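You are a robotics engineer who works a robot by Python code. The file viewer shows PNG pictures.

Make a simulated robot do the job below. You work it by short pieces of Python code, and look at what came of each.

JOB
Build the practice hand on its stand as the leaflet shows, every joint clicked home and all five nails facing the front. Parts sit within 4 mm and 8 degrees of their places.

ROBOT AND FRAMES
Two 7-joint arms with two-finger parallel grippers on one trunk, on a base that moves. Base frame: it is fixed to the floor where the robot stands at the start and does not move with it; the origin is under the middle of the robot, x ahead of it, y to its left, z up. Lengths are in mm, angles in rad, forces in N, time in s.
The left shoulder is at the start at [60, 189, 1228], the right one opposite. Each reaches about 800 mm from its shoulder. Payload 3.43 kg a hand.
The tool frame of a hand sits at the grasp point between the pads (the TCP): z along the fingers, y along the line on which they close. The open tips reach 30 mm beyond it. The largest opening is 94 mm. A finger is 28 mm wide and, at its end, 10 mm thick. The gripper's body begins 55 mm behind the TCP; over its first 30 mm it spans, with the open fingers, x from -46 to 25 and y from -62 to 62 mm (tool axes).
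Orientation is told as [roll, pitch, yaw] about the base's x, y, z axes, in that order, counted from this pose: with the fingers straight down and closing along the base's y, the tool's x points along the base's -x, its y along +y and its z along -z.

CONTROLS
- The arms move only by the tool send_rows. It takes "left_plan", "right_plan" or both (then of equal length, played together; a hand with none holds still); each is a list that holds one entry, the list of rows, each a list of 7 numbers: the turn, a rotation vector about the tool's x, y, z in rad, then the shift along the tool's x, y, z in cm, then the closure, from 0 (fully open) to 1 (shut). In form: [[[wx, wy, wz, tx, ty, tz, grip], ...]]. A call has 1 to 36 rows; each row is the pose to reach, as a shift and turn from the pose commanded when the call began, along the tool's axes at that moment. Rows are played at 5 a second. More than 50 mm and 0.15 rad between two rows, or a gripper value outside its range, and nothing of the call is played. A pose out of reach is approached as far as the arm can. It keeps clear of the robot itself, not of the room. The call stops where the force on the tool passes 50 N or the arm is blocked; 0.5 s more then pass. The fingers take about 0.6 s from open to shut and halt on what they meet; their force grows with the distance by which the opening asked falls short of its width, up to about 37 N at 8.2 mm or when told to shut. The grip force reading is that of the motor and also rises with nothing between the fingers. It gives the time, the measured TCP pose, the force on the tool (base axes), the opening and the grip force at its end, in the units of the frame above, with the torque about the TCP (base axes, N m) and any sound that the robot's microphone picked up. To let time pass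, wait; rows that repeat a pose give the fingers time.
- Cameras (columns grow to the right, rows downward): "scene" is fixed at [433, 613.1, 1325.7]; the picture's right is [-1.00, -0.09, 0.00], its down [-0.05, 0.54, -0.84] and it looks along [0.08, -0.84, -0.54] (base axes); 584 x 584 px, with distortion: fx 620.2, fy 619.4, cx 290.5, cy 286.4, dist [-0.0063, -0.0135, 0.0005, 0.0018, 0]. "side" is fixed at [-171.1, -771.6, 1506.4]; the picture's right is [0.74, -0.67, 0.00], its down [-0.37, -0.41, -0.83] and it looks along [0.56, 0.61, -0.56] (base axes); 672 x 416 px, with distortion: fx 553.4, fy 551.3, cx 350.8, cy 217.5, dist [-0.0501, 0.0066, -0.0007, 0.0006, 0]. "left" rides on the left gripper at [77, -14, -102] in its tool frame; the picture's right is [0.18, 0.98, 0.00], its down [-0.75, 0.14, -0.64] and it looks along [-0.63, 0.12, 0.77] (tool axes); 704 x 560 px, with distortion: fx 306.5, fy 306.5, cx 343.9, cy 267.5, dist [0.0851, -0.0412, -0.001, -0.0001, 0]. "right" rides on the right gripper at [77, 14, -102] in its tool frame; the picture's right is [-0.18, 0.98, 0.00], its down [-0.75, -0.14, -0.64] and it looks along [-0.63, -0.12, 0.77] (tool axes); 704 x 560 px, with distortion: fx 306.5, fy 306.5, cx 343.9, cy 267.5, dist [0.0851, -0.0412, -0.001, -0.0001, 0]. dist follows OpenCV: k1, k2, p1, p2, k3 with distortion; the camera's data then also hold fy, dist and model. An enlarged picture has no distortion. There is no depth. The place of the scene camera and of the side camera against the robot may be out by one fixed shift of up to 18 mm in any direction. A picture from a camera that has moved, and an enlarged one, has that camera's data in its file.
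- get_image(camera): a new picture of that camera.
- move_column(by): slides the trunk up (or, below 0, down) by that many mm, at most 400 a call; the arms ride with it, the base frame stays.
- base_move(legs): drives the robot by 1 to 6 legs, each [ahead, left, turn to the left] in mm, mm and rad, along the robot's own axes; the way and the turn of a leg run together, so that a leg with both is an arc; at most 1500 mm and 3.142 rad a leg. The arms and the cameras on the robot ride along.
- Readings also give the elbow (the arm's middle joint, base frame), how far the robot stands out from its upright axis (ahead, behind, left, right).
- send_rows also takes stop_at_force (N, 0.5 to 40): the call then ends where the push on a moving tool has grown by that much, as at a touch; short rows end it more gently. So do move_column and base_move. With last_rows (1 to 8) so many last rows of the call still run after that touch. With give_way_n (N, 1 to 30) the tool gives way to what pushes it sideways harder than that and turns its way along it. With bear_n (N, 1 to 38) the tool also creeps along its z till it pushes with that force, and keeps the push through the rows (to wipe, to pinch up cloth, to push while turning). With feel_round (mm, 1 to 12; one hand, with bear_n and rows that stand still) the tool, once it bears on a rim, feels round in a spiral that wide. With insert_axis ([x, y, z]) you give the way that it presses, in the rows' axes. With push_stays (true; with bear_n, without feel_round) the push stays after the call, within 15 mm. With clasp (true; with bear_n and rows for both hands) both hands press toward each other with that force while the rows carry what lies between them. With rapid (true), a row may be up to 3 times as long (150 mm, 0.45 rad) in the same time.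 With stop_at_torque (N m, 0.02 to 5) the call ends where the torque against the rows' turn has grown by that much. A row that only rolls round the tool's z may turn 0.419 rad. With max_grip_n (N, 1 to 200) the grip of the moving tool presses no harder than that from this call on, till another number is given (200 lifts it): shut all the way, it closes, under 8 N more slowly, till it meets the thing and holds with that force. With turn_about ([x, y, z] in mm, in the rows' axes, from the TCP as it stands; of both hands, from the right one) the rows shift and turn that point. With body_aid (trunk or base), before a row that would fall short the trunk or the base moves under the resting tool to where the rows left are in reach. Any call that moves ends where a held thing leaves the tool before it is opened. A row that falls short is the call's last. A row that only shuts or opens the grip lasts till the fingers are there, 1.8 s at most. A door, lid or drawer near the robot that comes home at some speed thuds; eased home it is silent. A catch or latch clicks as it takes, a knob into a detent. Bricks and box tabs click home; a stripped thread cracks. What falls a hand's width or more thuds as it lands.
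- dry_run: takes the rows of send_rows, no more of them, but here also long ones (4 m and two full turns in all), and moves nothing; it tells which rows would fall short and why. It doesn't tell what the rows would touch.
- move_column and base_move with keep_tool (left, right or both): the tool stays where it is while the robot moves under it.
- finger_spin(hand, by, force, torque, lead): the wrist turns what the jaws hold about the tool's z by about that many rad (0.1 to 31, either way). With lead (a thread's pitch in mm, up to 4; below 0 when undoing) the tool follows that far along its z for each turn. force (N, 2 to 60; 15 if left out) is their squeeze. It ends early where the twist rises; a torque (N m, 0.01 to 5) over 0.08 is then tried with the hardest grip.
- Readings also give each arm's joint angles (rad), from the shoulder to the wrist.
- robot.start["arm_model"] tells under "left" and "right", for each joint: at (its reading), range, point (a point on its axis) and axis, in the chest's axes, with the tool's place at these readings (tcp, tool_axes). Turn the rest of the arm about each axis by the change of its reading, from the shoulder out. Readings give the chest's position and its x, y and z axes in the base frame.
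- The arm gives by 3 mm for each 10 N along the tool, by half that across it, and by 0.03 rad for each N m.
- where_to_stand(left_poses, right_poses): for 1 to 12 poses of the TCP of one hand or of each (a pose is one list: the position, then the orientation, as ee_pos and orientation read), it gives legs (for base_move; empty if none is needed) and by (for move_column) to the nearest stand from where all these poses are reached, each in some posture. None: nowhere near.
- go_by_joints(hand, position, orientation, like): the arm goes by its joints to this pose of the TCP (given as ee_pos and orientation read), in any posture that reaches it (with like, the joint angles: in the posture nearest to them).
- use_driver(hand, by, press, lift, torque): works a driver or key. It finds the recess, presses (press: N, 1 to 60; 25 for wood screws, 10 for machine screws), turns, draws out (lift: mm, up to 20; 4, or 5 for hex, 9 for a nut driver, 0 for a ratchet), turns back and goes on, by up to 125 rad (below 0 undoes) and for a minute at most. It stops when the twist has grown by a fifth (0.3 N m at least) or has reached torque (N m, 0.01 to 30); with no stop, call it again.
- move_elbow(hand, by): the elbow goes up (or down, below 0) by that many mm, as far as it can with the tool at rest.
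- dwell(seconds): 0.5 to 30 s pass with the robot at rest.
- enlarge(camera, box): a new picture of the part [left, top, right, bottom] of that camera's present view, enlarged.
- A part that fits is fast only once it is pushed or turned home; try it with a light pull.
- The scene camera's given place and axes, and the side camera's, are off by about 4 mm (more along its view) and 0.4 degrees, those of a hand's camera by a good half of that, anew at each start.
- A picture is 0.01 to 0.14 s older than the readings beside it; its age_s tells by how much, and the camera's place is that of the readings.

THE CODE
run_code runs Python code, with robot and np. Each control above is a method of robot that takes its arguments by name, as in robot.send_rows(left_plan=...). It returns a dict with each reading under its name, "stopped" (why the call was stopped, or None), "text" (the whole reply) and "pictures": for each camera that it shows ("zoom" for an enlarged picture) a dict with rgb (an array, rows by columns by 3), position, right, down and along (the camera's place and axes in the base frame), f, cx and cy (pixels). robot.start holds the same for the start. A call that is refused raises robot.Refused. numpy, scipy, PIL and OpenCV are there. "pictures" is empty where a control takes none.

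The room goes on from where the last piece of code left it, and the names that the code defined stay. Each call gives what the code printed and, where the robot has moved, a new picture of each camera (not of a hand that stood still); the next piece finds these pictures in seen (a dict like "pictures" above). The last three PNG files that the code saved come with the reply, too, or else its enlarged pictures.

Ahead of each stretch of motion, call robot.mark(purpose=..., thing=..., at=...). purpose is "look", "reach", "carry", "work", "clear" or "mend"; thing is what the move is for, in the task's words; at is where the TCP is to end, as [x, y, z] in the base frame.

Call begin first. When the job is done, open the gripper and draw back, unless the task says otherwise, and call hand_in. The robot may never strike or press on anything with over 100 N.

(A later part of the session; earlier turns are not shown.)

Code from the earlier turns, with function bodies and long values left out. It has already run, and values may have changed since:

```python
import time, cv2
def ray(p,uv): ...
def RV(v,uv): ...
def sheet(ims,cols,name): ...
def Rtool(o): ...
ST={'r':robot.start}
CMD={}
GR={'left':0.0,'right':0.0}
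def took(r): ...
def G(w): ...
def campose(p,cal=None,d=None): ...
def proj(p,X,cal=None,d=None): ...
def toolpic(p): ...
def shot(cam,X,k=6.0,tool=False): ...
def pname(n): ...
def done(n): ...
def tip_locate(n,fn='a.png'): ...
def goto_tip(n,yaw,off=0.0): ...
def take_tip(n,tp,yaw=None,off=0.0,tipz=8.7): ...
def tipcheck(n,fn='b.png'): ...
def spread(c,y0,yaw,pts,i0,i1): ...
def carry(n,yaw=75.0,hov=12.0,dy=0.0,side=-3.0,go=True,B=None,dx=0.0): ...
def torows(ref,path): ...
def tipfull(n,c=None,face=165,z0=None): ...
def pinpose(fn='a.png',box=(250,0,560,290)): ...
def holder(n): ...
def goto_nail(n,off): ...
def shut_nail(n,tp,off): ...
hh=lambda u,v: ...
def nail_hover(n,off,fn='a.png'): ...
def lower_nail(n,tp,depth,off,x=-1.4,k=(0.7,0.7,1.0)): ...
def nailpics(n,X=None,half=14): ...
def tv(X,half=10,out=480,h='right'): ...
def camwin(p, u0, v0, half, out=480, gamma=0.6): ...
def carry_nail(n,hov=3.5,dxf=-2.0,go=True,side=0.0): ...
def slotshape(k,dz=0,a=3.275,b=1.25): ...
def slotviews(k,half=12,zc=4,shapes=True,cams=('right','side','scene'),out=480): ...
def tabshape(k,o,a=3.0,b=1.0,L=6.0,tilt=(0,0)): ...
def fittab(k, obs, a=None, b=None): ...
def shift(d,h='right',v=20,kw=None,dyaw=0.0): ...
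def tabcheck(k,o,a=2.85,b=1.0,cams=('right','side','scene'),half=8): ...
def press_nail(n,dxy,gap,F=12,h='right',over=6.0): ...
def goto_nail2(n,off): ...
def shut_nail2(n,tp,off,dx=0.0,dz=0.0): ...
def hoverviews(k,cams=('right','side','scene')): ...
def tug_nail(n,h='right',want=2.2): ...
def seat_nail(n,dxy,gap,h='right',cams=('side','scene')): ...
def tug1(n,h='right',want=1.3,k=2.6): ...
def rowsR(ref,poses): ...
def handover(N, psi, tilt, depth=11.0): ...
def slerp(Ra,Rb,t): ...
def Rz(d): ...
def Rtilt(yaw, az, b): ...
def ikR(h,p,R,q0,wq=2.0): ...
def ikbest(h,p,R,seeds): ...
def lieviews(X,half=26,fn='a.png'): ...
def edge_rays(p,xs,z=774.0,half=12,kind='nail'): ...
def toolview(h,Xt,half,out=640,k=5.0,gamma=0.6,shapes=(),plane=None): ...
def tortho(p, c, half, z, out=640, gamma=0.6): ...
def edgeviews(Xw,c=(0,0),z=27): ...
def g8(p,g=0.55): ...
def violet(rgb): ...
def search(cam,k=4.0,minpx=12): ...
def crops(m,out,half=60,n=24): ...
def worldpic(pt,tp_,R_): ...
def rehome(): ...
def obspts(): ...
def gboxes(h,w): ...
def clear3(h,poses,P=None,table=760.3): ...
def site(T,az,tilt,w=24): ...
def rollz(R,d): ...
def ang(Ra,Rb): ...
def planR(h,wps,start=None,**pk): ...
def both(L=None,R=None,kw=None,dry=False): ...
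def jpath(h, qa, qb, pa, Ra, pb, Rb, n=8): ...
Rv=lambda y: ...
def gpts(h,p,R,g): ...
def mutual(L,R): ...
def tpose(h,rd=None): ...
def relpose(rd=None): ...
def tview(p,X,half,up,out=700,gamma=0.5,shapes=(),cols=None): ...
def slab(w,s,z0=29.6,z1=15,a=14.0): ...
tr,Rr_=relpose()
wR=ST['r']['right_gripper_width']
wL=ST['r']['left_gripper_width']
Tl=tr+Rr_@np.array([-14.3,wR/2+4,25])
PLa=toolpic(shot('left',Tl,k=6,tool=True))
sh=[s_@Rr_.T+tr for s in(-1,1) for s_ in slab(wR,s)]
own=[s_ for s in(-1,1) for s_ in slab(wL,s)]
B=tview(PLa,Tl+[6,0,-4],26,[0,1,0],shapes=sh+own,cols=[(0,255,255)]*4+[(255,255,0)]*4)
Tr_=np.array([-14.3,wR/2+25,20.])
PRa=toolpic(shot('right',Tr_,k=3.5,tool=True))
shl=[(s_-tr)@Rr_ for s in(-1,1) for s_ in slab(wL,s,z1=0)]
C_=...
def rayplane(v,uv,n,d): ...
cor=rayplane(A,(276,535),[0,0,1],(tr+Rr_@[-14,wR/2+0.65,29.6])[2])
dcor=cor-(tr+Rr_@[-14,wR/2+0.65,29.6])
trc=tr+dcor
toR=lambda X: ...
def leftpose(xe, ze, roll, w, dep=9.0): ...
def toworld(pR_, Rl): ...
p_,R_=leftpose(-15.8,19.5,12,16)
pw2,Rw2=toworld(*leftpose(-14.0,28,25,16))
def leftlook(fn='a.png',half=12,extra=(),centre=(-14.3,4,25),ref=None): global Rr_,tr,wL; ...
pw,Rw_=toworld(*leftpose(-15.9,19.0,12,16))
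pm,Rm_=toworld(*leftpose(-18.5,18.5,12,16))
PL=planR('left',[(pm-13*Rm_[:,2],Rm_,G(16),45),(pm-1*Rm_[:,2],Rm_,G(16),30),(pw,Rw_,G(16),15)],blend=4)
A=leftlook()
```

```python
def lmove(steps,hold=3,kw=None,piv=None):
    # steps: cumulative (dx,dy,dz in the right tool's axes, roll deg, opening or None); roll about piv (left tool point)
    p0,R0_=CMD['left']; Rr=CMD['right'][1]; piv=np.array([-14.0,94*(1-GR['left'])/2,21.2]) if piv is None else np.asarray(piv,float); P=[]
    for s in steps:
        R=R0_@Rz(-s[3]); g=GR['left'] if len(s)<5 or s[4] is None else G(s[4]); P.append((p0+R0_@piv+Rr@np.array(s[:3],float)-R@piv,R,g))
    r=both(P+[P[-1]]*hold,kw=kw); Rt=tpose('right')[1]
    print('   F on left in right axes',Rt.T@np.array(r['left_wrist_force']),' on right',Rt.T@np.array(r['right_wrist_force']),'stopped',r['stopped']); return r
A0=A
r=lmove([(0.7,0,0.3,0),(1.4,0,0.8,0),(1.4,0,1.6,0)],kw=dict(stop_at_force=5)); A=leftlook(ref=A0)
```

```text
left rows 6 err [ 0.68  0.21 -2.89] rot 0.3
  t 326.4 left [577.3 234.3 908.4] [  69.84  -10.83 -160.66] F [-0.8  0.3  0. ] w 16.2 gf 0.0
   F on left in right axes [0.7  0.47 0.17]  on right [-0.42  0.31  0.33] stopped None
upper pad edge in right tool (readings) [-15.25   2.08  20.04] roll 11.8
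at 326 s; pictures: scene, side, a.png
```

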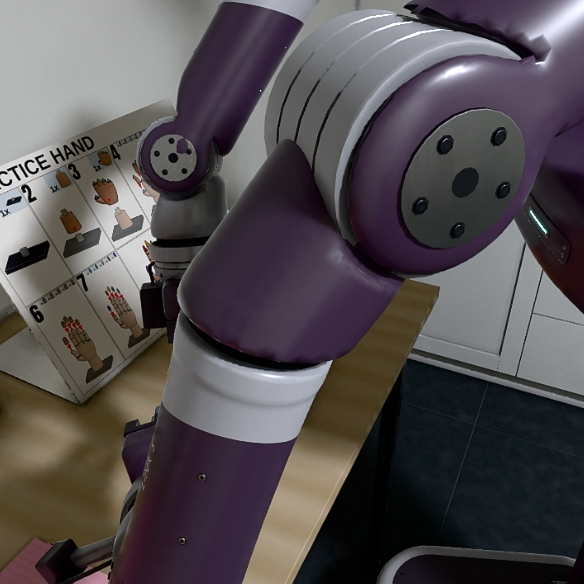

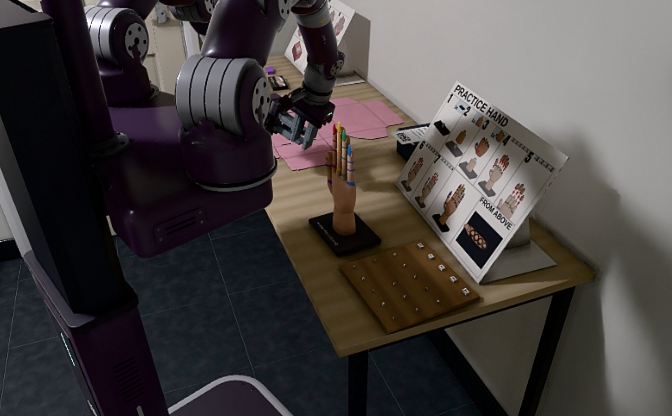

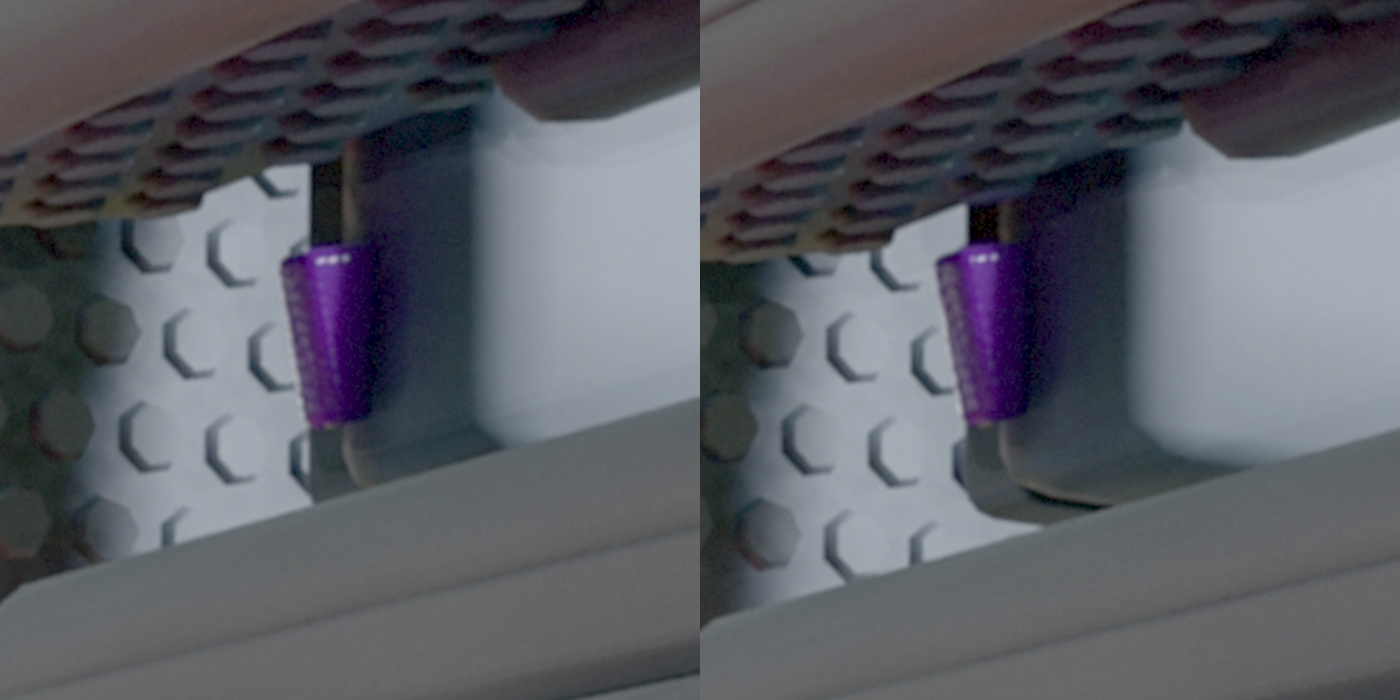

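```python
A0=A
r=lmove([(0.6,0,0.2,0),(0.6,0,0.9,0),(0.6,0,1.6,0),(0.6,0,2.2,0)],hold=4,kw=dict(stop_at_force=6)); A=leftlook(ref=A0)
```

```text
left rows 8 err [-0.64  1.94 -2.72] rot 0.3
  t 328.2 left [575.2 236.6 906.5] [  69.84  -10.83 -160.66] F [1.  0.3 0.8] w 16.8 gf 1.3
   F on left in right axes [-1.05  0.3  -0.74]  on right [0.72 0.32 1.5 ] stopped None
upper pad edge in right tool (readings) [-14.21   4.11  21.96] roll 11.8
at 328 s; pictures: scene, side, a.png
```

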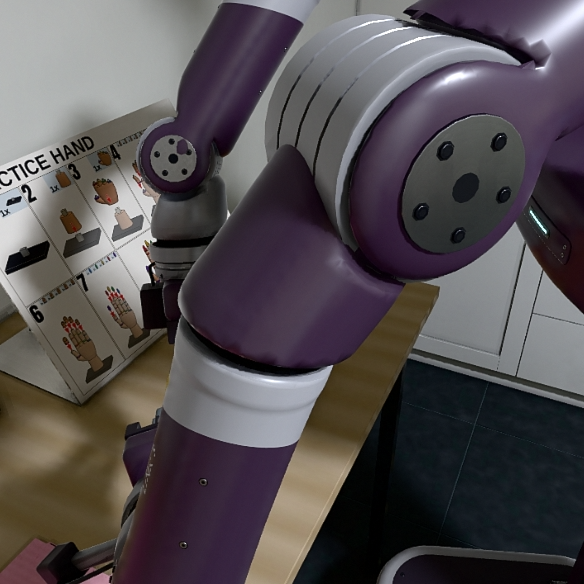

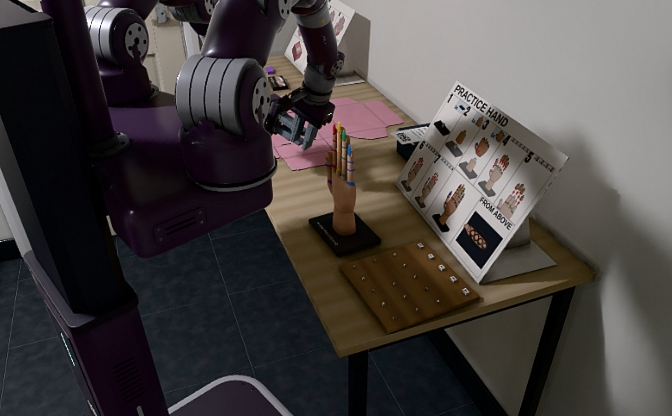

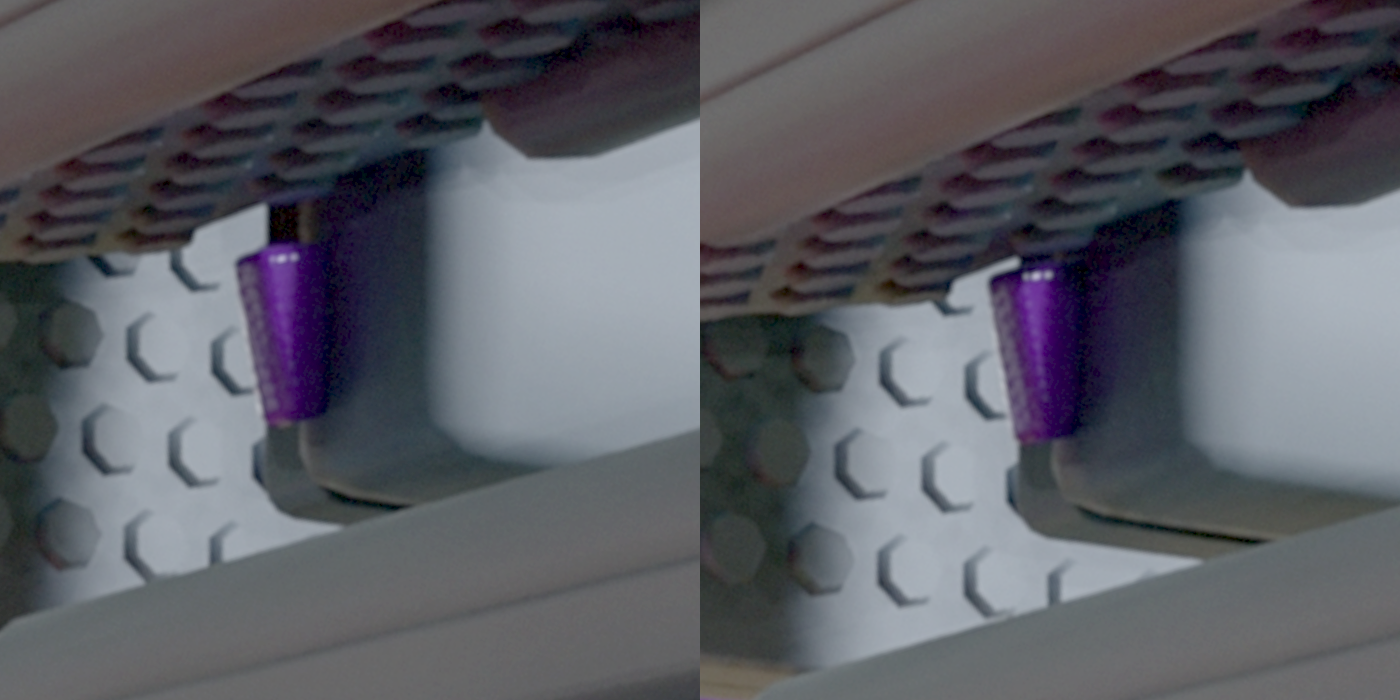

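```python
import inspect
A0=A
A=leftlook('a.png',half=12)
print(CMD['left'],GR, wR)
print(ST['r']['left_gripper_width'],ST['r']['right_gripper_width'])
pl=robot.get_image(camera='left')['pictures']['left']; pr=robot.get_image(camera='right')['pictures']['right']
from PIL import Image
Image.fromarray(np.hstack([pl['rgb'],pr['rgb']])).save('b.png')
```

```text
upper pad edge in right tool (readings) [-14.21   4.11  21.96] roll 11.8
(array([575.84, 234.66, 909.22]), array([[ 0.93,  0.28,  0.25],
       [ 0.33, -0.27, -0.91],
       [-0.19,  0.92, -0.34]])) {'left': 0.8297872340425532, 'right': 0.7446808510638299} 25.0
16.8 25.0
at 328 s; pictures: a.png, b.png
```

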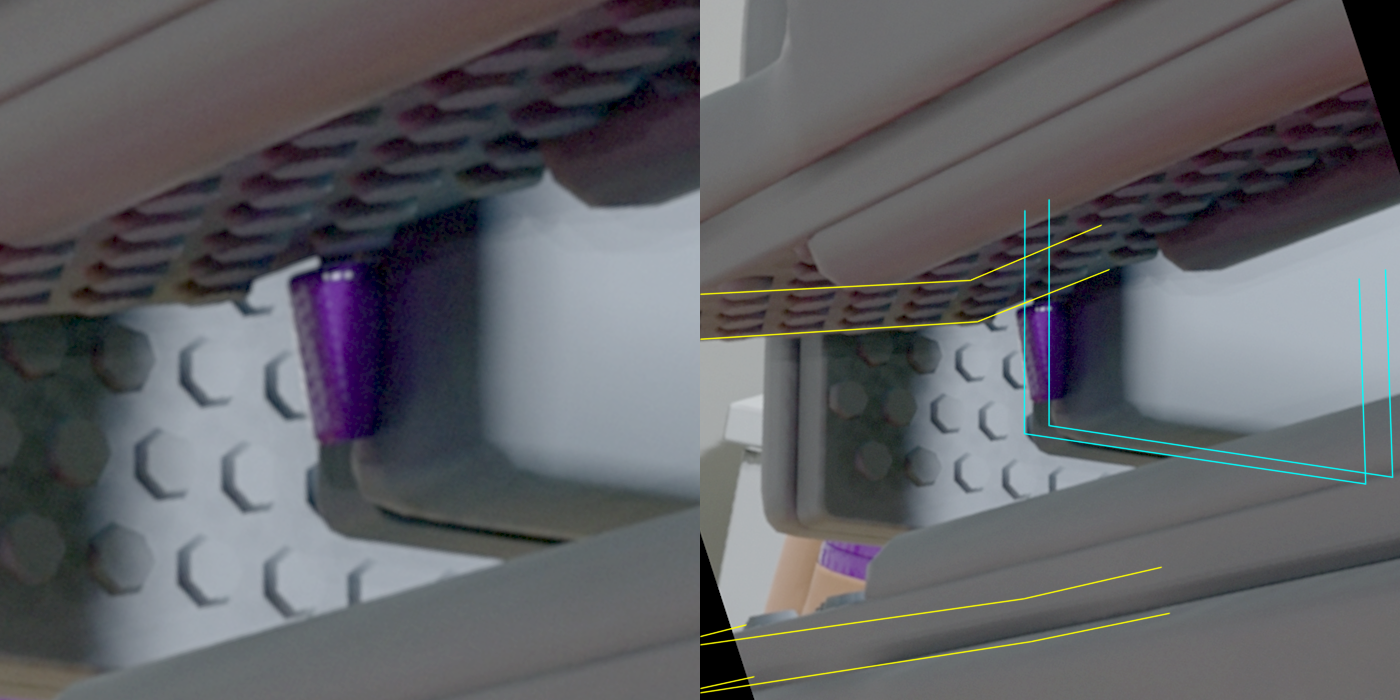

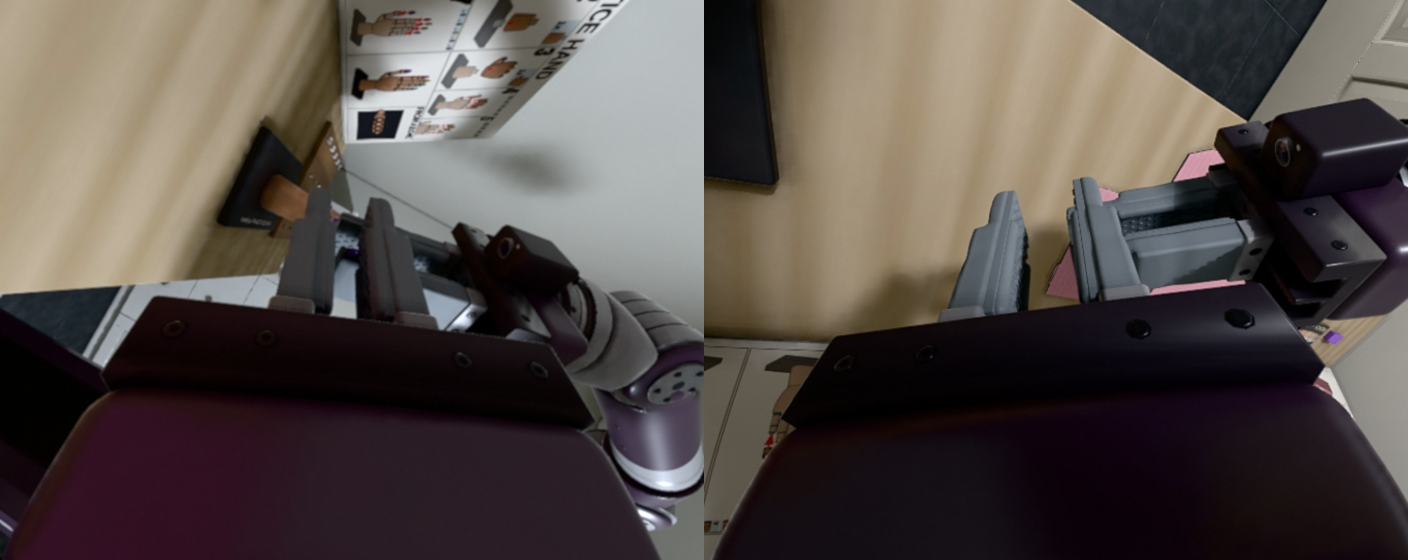

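```python
robot.mark(purpose='mend',thing=pname('Np'),at=[float(v) for v in CMD['left'][0]+[0,0,-6]])
print(tpose('left')[0]-CMD['left'][0])
r=lmove([(0,0,0.5,0),(0,0,1.0,0),(0,0,1.5,0)],hold=4)
A0=A; A=leftlook('a.png',half=12,ref=A0)
```

```text
[-0.64  1.94 -2.72]
left rows 7 err [ 0.79  1.85 -2.41] rot 0.23
  t 329.7 left [576.5 237.  905.4] [  69.67  -10.89 -160.66] F [-0.6 -2.1  4.3] w 16.9 gf 1.4
   F on left in right axes [ 1.13 -0.32 -4.68]  on right [-0.28 -0.77  4.08] stopped None
upper pad edge in right tool (readings) [-14.46   4.66  21.53] roll 11.7
at 330 s; pictures: scene, side, a.png
```

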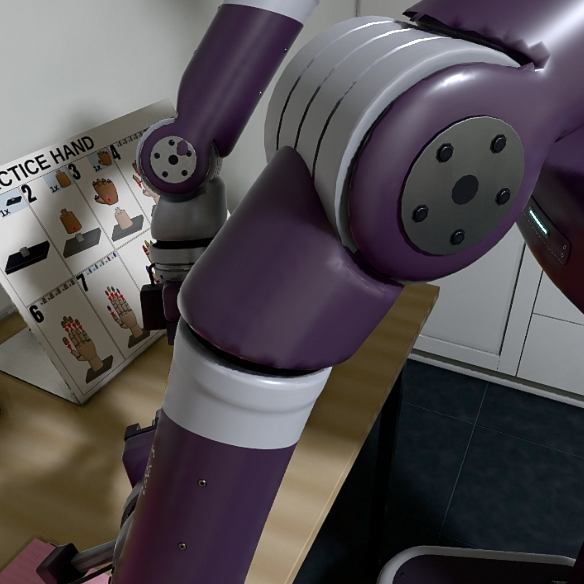

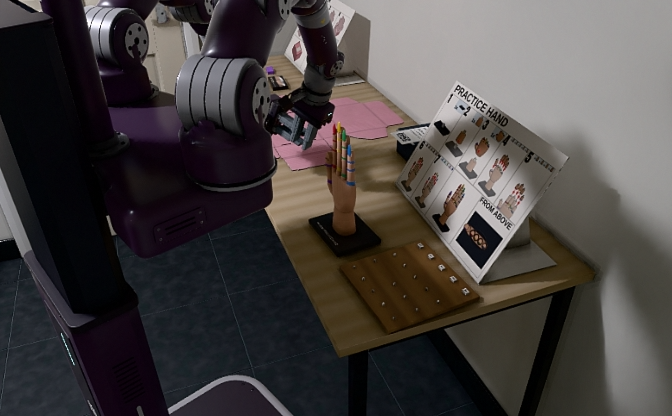

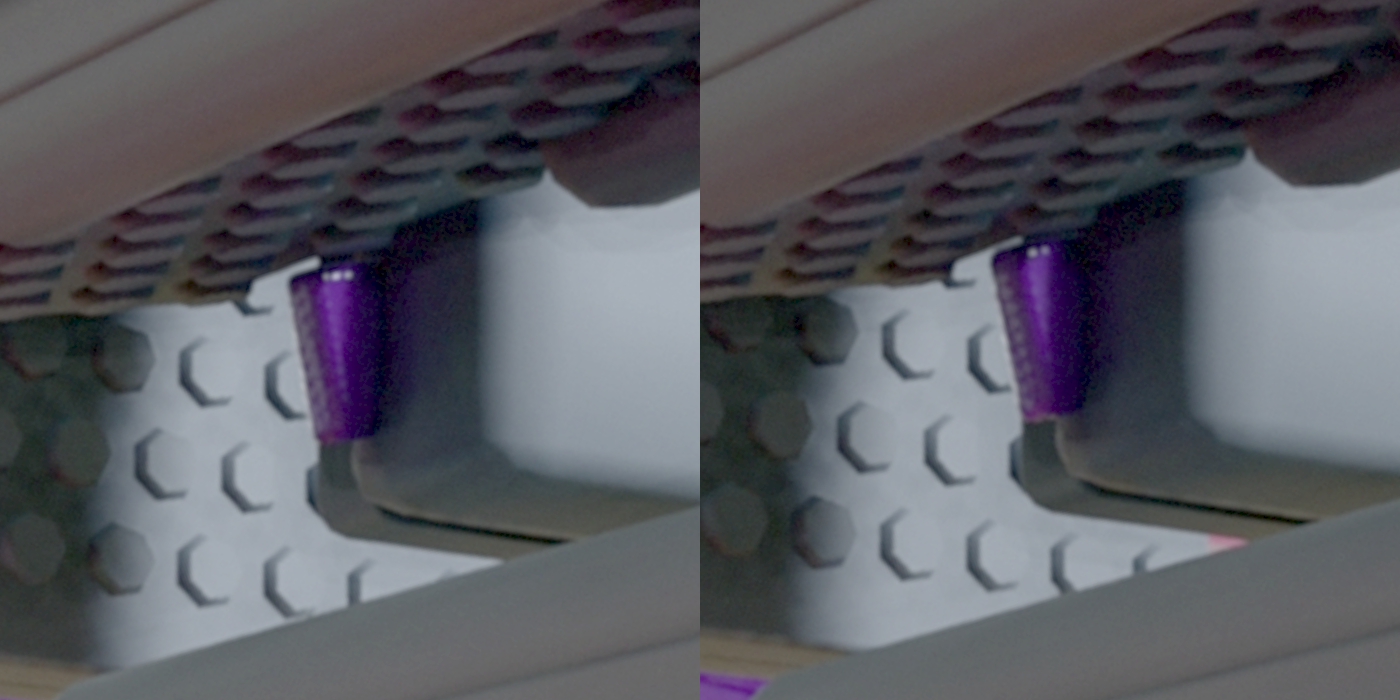

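```python
r=took(robot.dwell(seconds=3)); Rt=tpose('right')[1]
print(Rt.T@np.array(r['left_wrist_force']),Rt.T@np.array(r['right_wrist_force']),r['left_gripper_width'],r['right_gripper_width'])
A0=A; A=leftlook('a.png',half=12,ref=A0)
```

```text
[ 0.65 -0.16 -3.35] [-0.92 -0.07  3.48] 16.9 25.1
upper pad edge in right tool (readings) [-14.56   4.6   21.62] roll 11.7
at 333 s; pictures: scene, side, a.png
```

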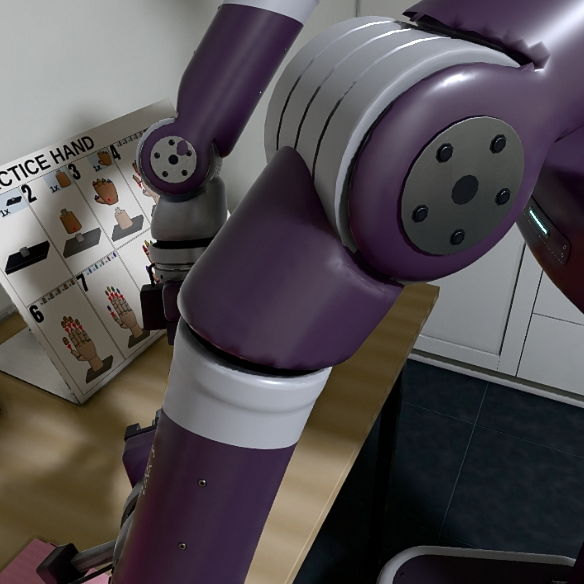

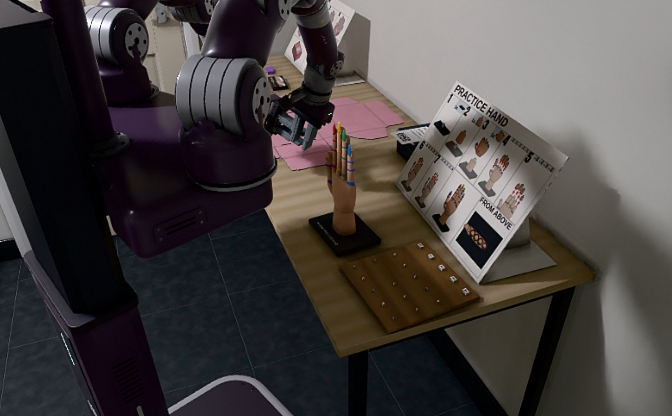

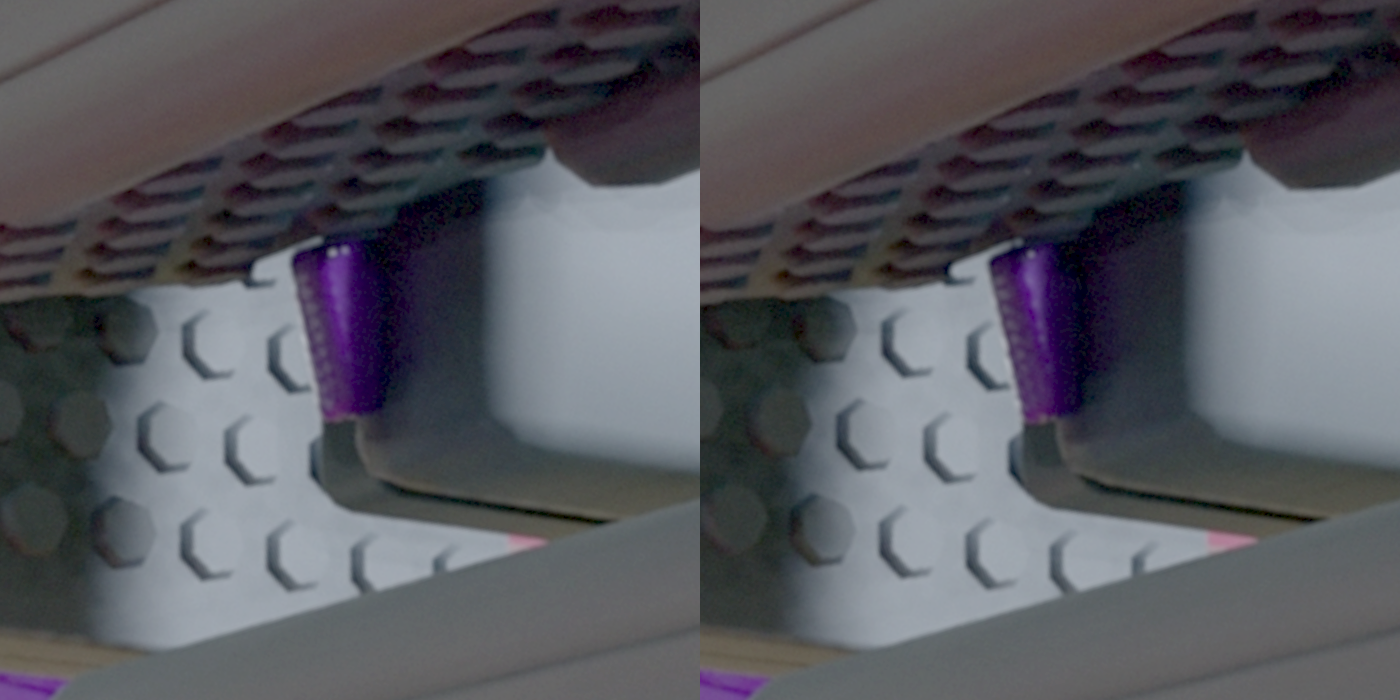

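```python
r=lmove([(0.1,0,0.5,0.5),(0.2,0,1.0,1),(0.3,0,1.5,1.5)],hold=6)
A0=A; A=leftlook('a.png',half=12,ref=A0)
```

```text
left rows 9 err [ 1.31  1.4  -1.91] rot 0.51
  t 334.6 left [576.3 237.  904.2] [  69.5   -12.55 -160.31] F [ 0.2 -2.2  4.8] w 17.2 gf 2.6
   F on left in right axes [ 0.38 -0.44 -5.25]  on right [-0.68 -0.53  5.55] stopped None
upper pad edge in right tool (readings) [-14.63   4.46  21.82] roll 13.4
at 335 s; pictures: scene, side, a.png
```

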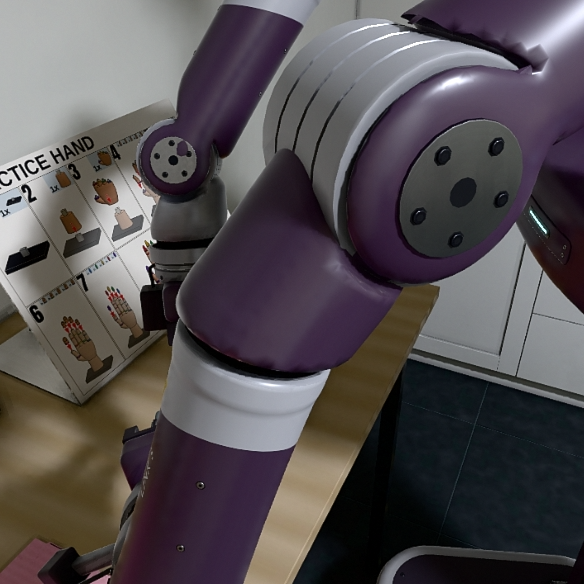

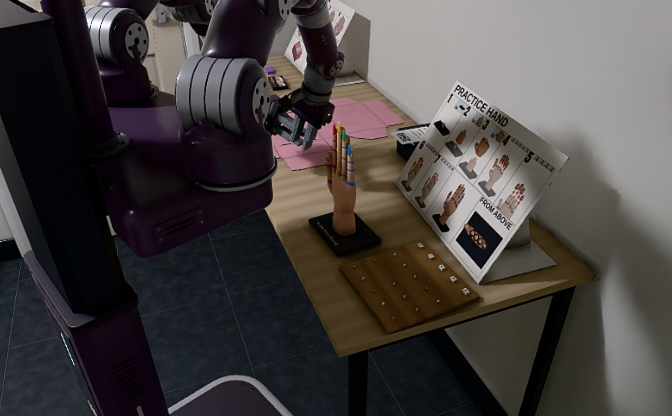

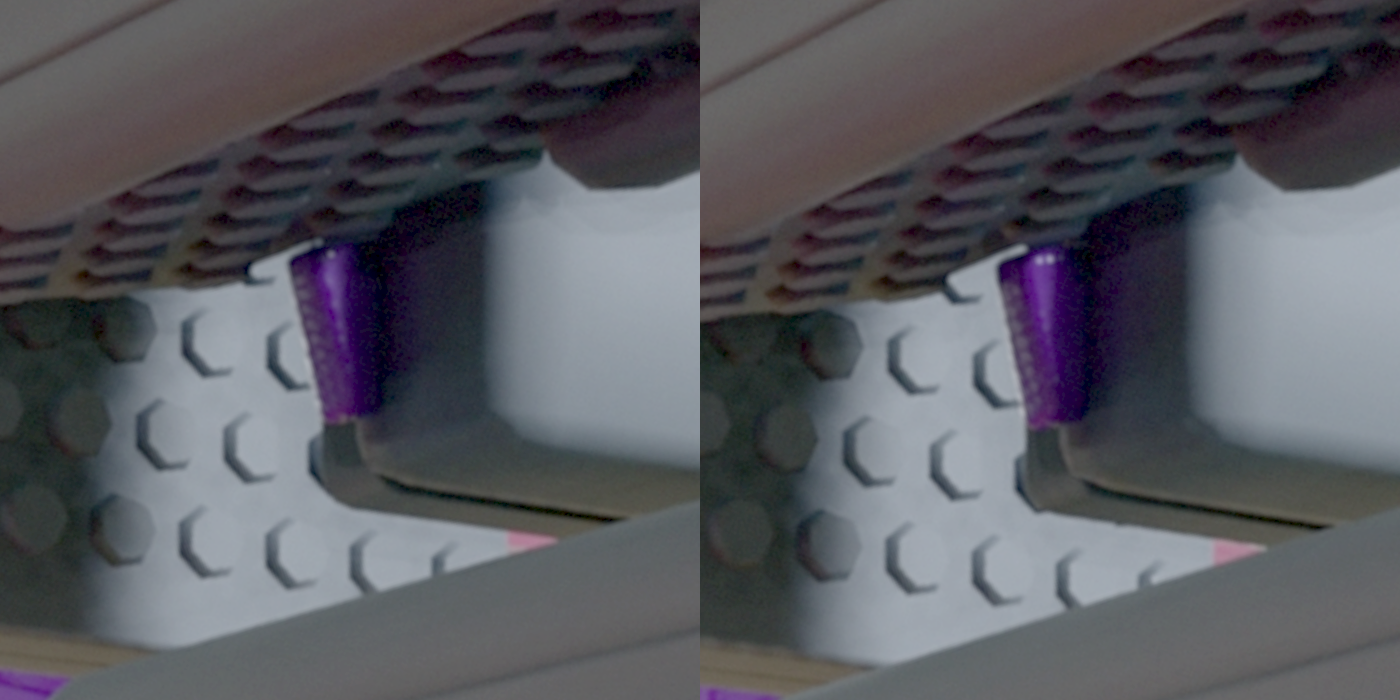

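```python
r=lmove([(0.06*i,0,0.5*i,0.4*i) for i in range(1,6)],hold=6)
A0=A; A=leftlook('a.png',half=12,ref=A0)
```

```text
left rows 11 err [ 1.04  1.82 -1.48] rot 0.4
  t 336.9 left [575.1 238.2 901.9] [  69.67  -14.32 -159.4 ] F [ 1.5 -1.6  3. ] w 17.0 gf 1.8
   F on left in right axes [-1.04 -0.81 -3.47]  on right [1.49 0.07 4.06] stopped None
upper pad edge in right tool (readings) [-14.24   4.76  24.94] roll 15.4
at 337 s; pictures: scene, left, side, a.png
```

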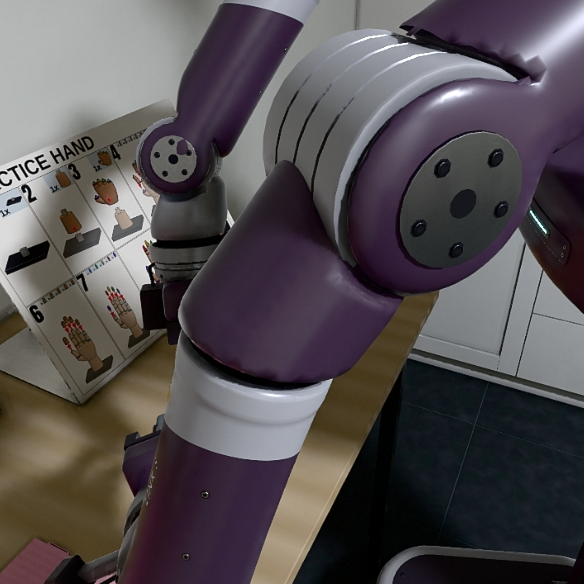

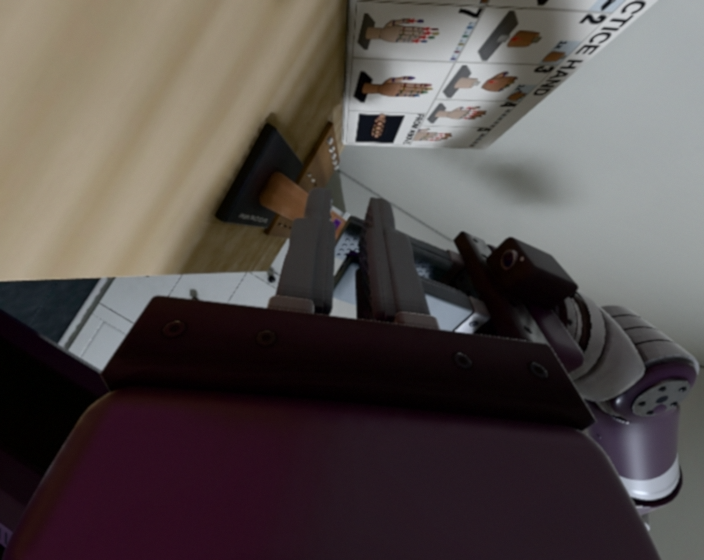

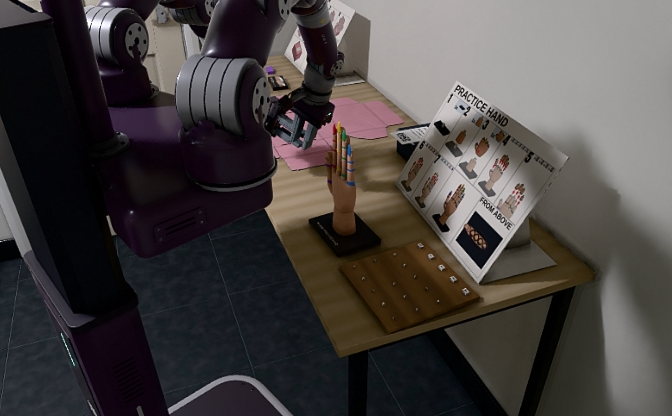

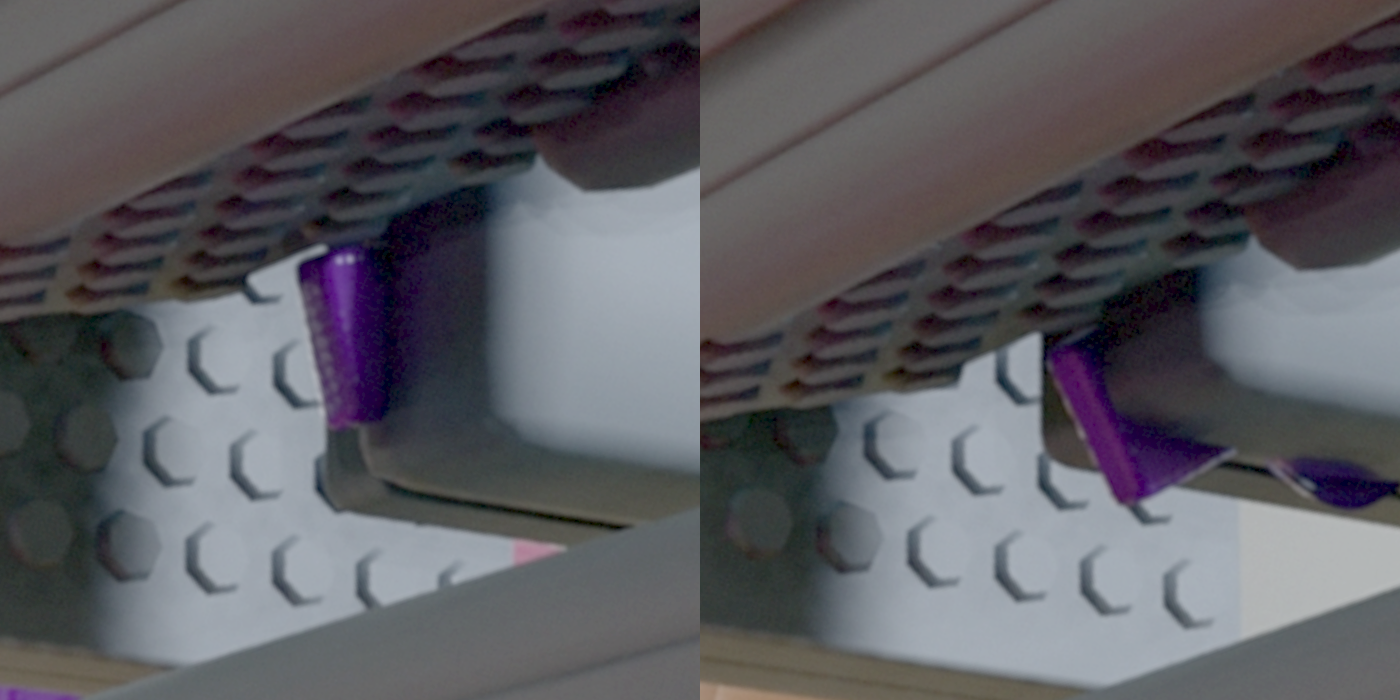

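```python
A1=leftlook('a.png',half=20,centre=(-6,4,28))
```

```text
upper pad edge in right tool (readings) [-14.24   4.76  24.94] roll 15.4
at 337 s; pictures: a.png
```

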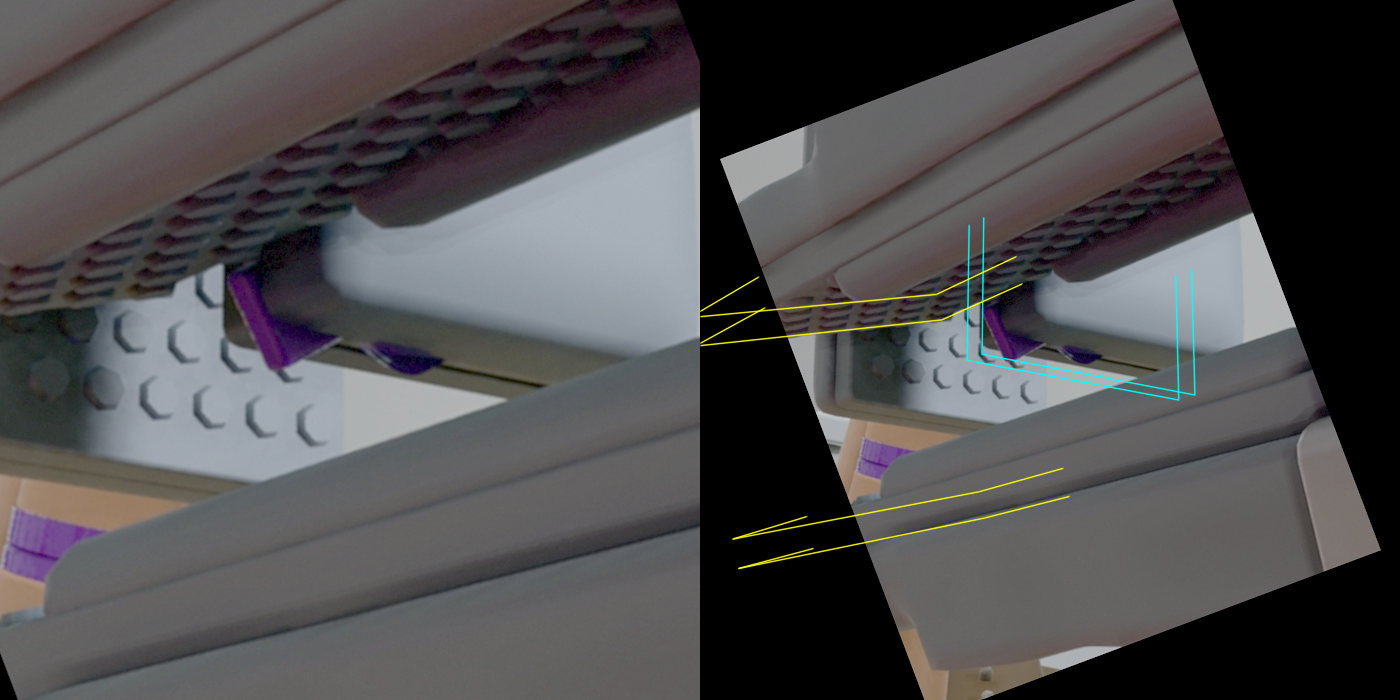

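```python
def inR(v,uv,y):
    n=Rr_[:,1]; X=rayplane(v,uv,n,n@tr+wR/2+y); q=(X-tr)@Rr_; return q-[0,wR/2,0]
Tl=tr+Rr_@(np.array([-9,4,29])+[0,wR/2,0]); P=toolpic(shot('left',Tl,k=6,tool=True))
# average a few for less noise
ims=[toolpic(shot('left',Tl,k=6,tool=True))['rgb'].astype(float) for i in range(6)]
P['rgb']=np.mean(ims,0).astype(np.uint8)
V=tview(P,Tl,10,-Rr_[:,2],out=1000,gamma=0.45)
im=V['im'].copy()
for i in range(0,1000,100):
    cv2.line(im,(i,0),(i,8),(255,255,0),1); cv2.putText(im,str(i),(i+2,20),0,0.4,(255,255,0)); cv2.line(im,(0,i),(8,i),(255,255,0),1); cv2.putText(im,str(i),(10,i+4),0,0.4,(255,255,0))
Image.fromarray(im).save('a.png')
C,_=campose(P); print('cam in right tool',(C-tr)@Rr_)
```

```text
cam in right tool [-96.98 143.02  72.74]
at 337 s; pictures: a.png
```

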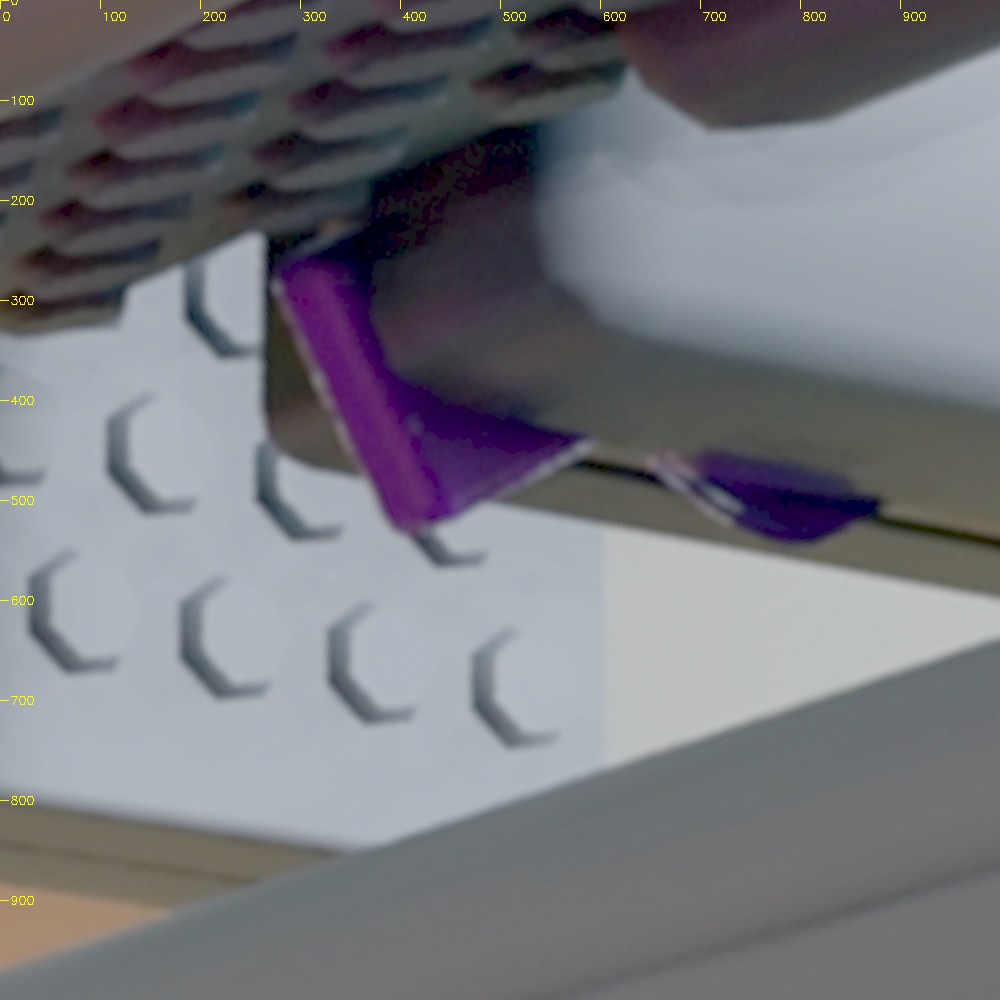

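```python
for nm,uv,y in [('pad side edge (inner face)',(266,300),0.65),('pad bottom edge inner a',(500,503),0.65),('pad bottom edge inner b',(950,590),0.65),('seam a',(600,463),3.4),('seam b',(950,530),3.4),
                ('tab top near',(335,255),4.7),('tab top far',(277,275),2.7),('tab bot near',(440,522),4.7),('tab bot far',(392,528),2.7),('tab edge at end',(590,442),4.7),('blade a',(655,455),4.7),('blade low',(795,542),4.7),('blade b',(880,505),4.7)]:
    print(nm,inR(V,uv,y))
```

```text
pad side edge (inner face) [-12.44   0.65  24.57]
pad bottom edge inner a [-6.67  0.65 27.91]
pad bottom edge inner b [ 5.02  0.65 27.94]
seam a [-6.11  3.4  27.61]
seam b [ 2.89  3.4  27.59]
tab top near [-13.46   4.7   24.85]
tab top far [-13.52   2.7   24.76]
tab bot near [-10.93   4.7   29.93]
tab bot far [-10.73   2.7   29.56]
tab edge at end [-7.28  4.7  27.67]
blade a [-5.67  4.7  27.68]
blade low [-2.16  4.7  28.94]
blade b [ 0.04  4.7  27.8 ]
at 337 s; pictures: none, as the robot has not moved
```

```python
r=lmove([(0.03*i,0,0.45*i,1.5*i) for i in range(1,11)],hold=4)
A0=A; A=leftlook('a.png',half=12,centre=(-11,4,29),ref=A0)
```

```text
left rows 14 err [ 0.47  2.86 -2.03] rot 0.31
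  t 339.8 left [570.4 240.6 894.7] [  67.27  -28.02 -153.55] F [ 0.7 -1.2 -1.4] w 16.2 gf 0.0
   F on left in right axes [-0.37 -1.74  0.86]  on right [ 0.54 -0.18 -0.91] stopped None
upper pad edge in right tool (readings) [-13.85   3.73  32.07] roll 30.1
at 340 s; pictures: scene, left, side, a.png
```

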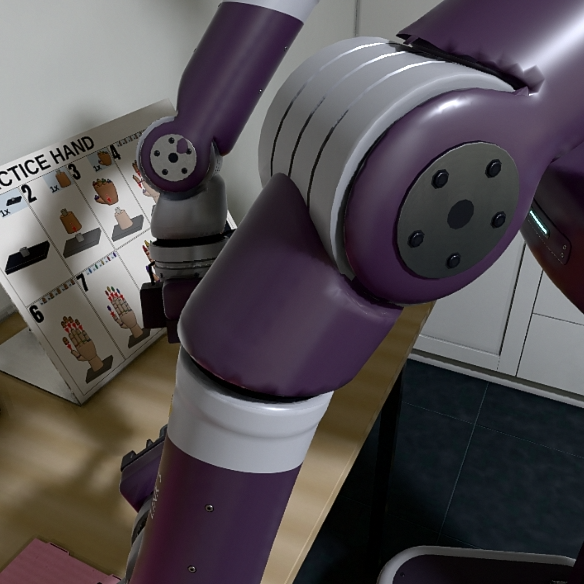

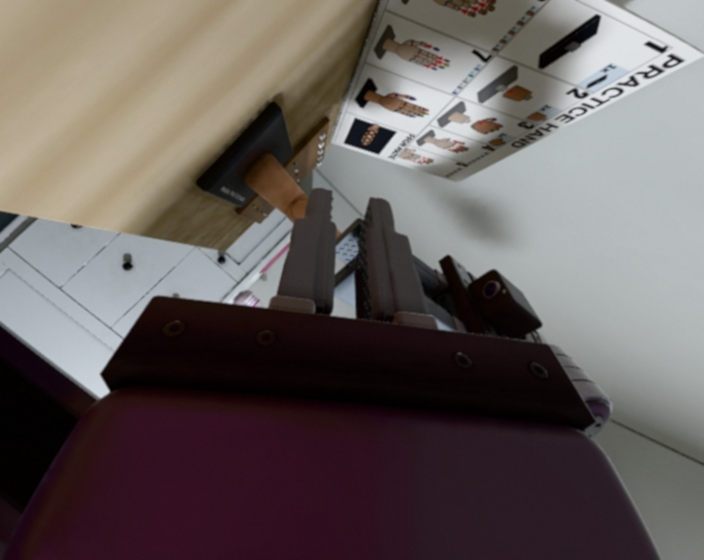

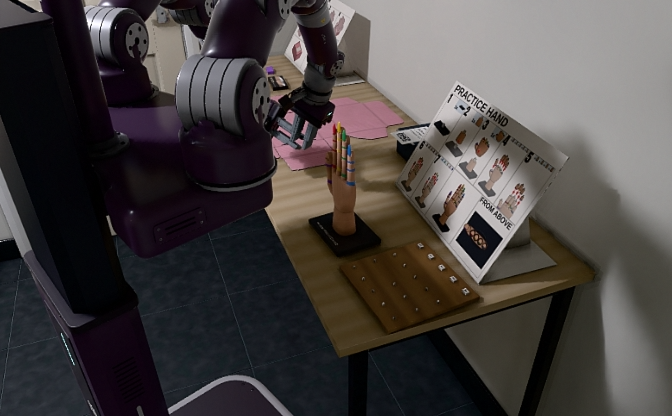

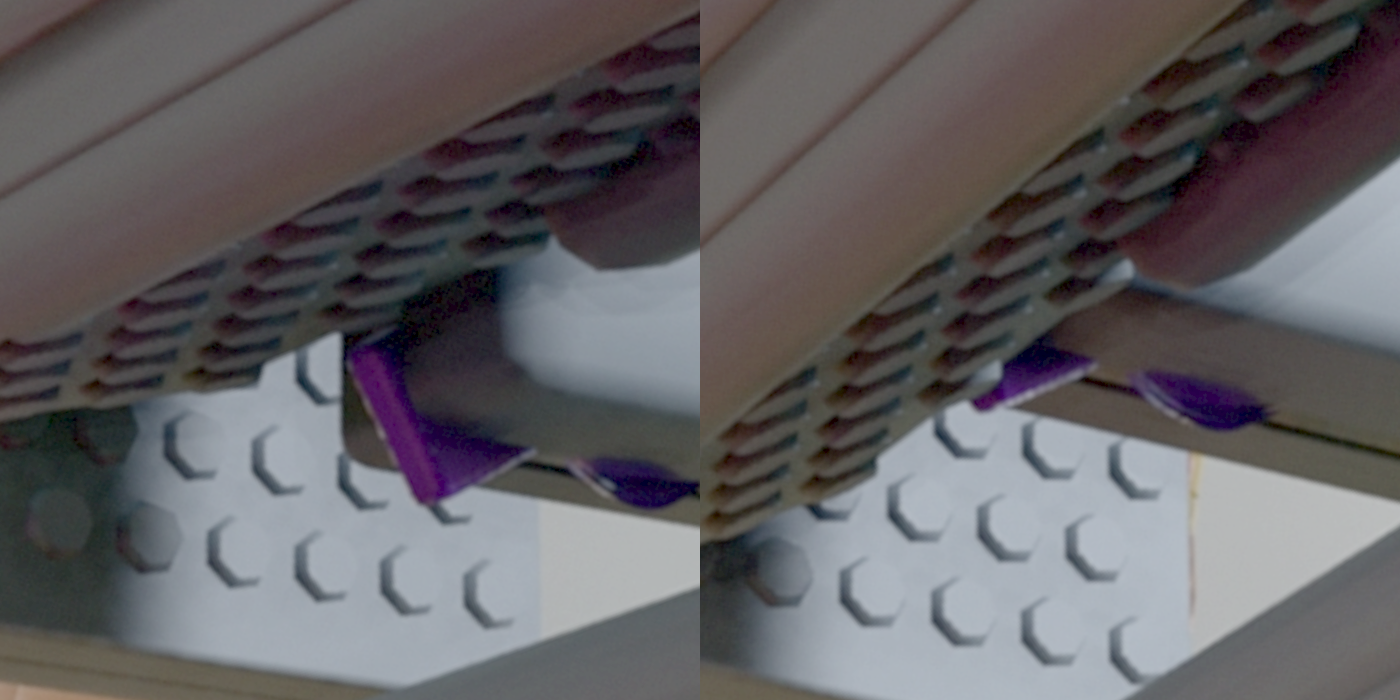

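```python
def closeup(centre=(-9,4,29),half=10,n=5,fn='a.png',gamma=0.45,shapes=()):
    global tr,Rr_
    tr,Rr_=relpose(); Tl=tr+Rr_@(np.array(centre)+[0,wR/2,0]); Ps=[toolpic(shot('left',Tl,k=6,tool=True)) for i in range(n)]; P=Ps[0]
    P['rgb']=np.mean([q['rgb'].astype(float) for q in Ps],0).astype(np.uint8)
    V=tview(P,Tl,half,-Rr_[:,2],out=1000,gamma=gamma,shapes=shapes); im=V['im'].copy()
    for i in range(0,1000,100):
        cv2.line(im,(i,0),(i,8),(255,255,0),1); cv2.putText(im,str(i),(i+2,20),0,0.4,(255,255,0)); cv2.line(im,(0,i),(8,i),(255,255,0),1); cv2.putText(im,str(i),(10,i+4),0,0.4,(255,255,0))
    Image.fromarray(im).save(fn); C,_=campose(P); print('cam in right tool',(C-tr)@Rr_); return V
V=closeup(centre=(-7,4,28),half=12)
print(ST['r']['left_joint_angles'] if 'left_joint_angles' in ST['r'] else [k for k in ST['r']])
```

```text
cam in right tool [-81.76 142.17  98.81]
['stopped', 'text', 'time', 'left_ee_pos', 'left_orientation', 'left_wrist_force', 'left_mean force', 'left_torque', 'left_gripper_width', 'left_finger_force', 'left_joint angles', 'left_elbow', 'right_ee_pos', 'right_orientation', 'right_wrist_force', 'right_mean force', 'right_torque', 'right_gripper_width', 'right_finger_force', 'right_joint angles', 'right_elbow', "left joints allow a turn about the tool's z of", 'trunk travel left (down, up)', 'robot x, y, heading', 'stands out', 'chest position', 'chest axes', 'pictures']
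at 340 s; pictures: a.png
```

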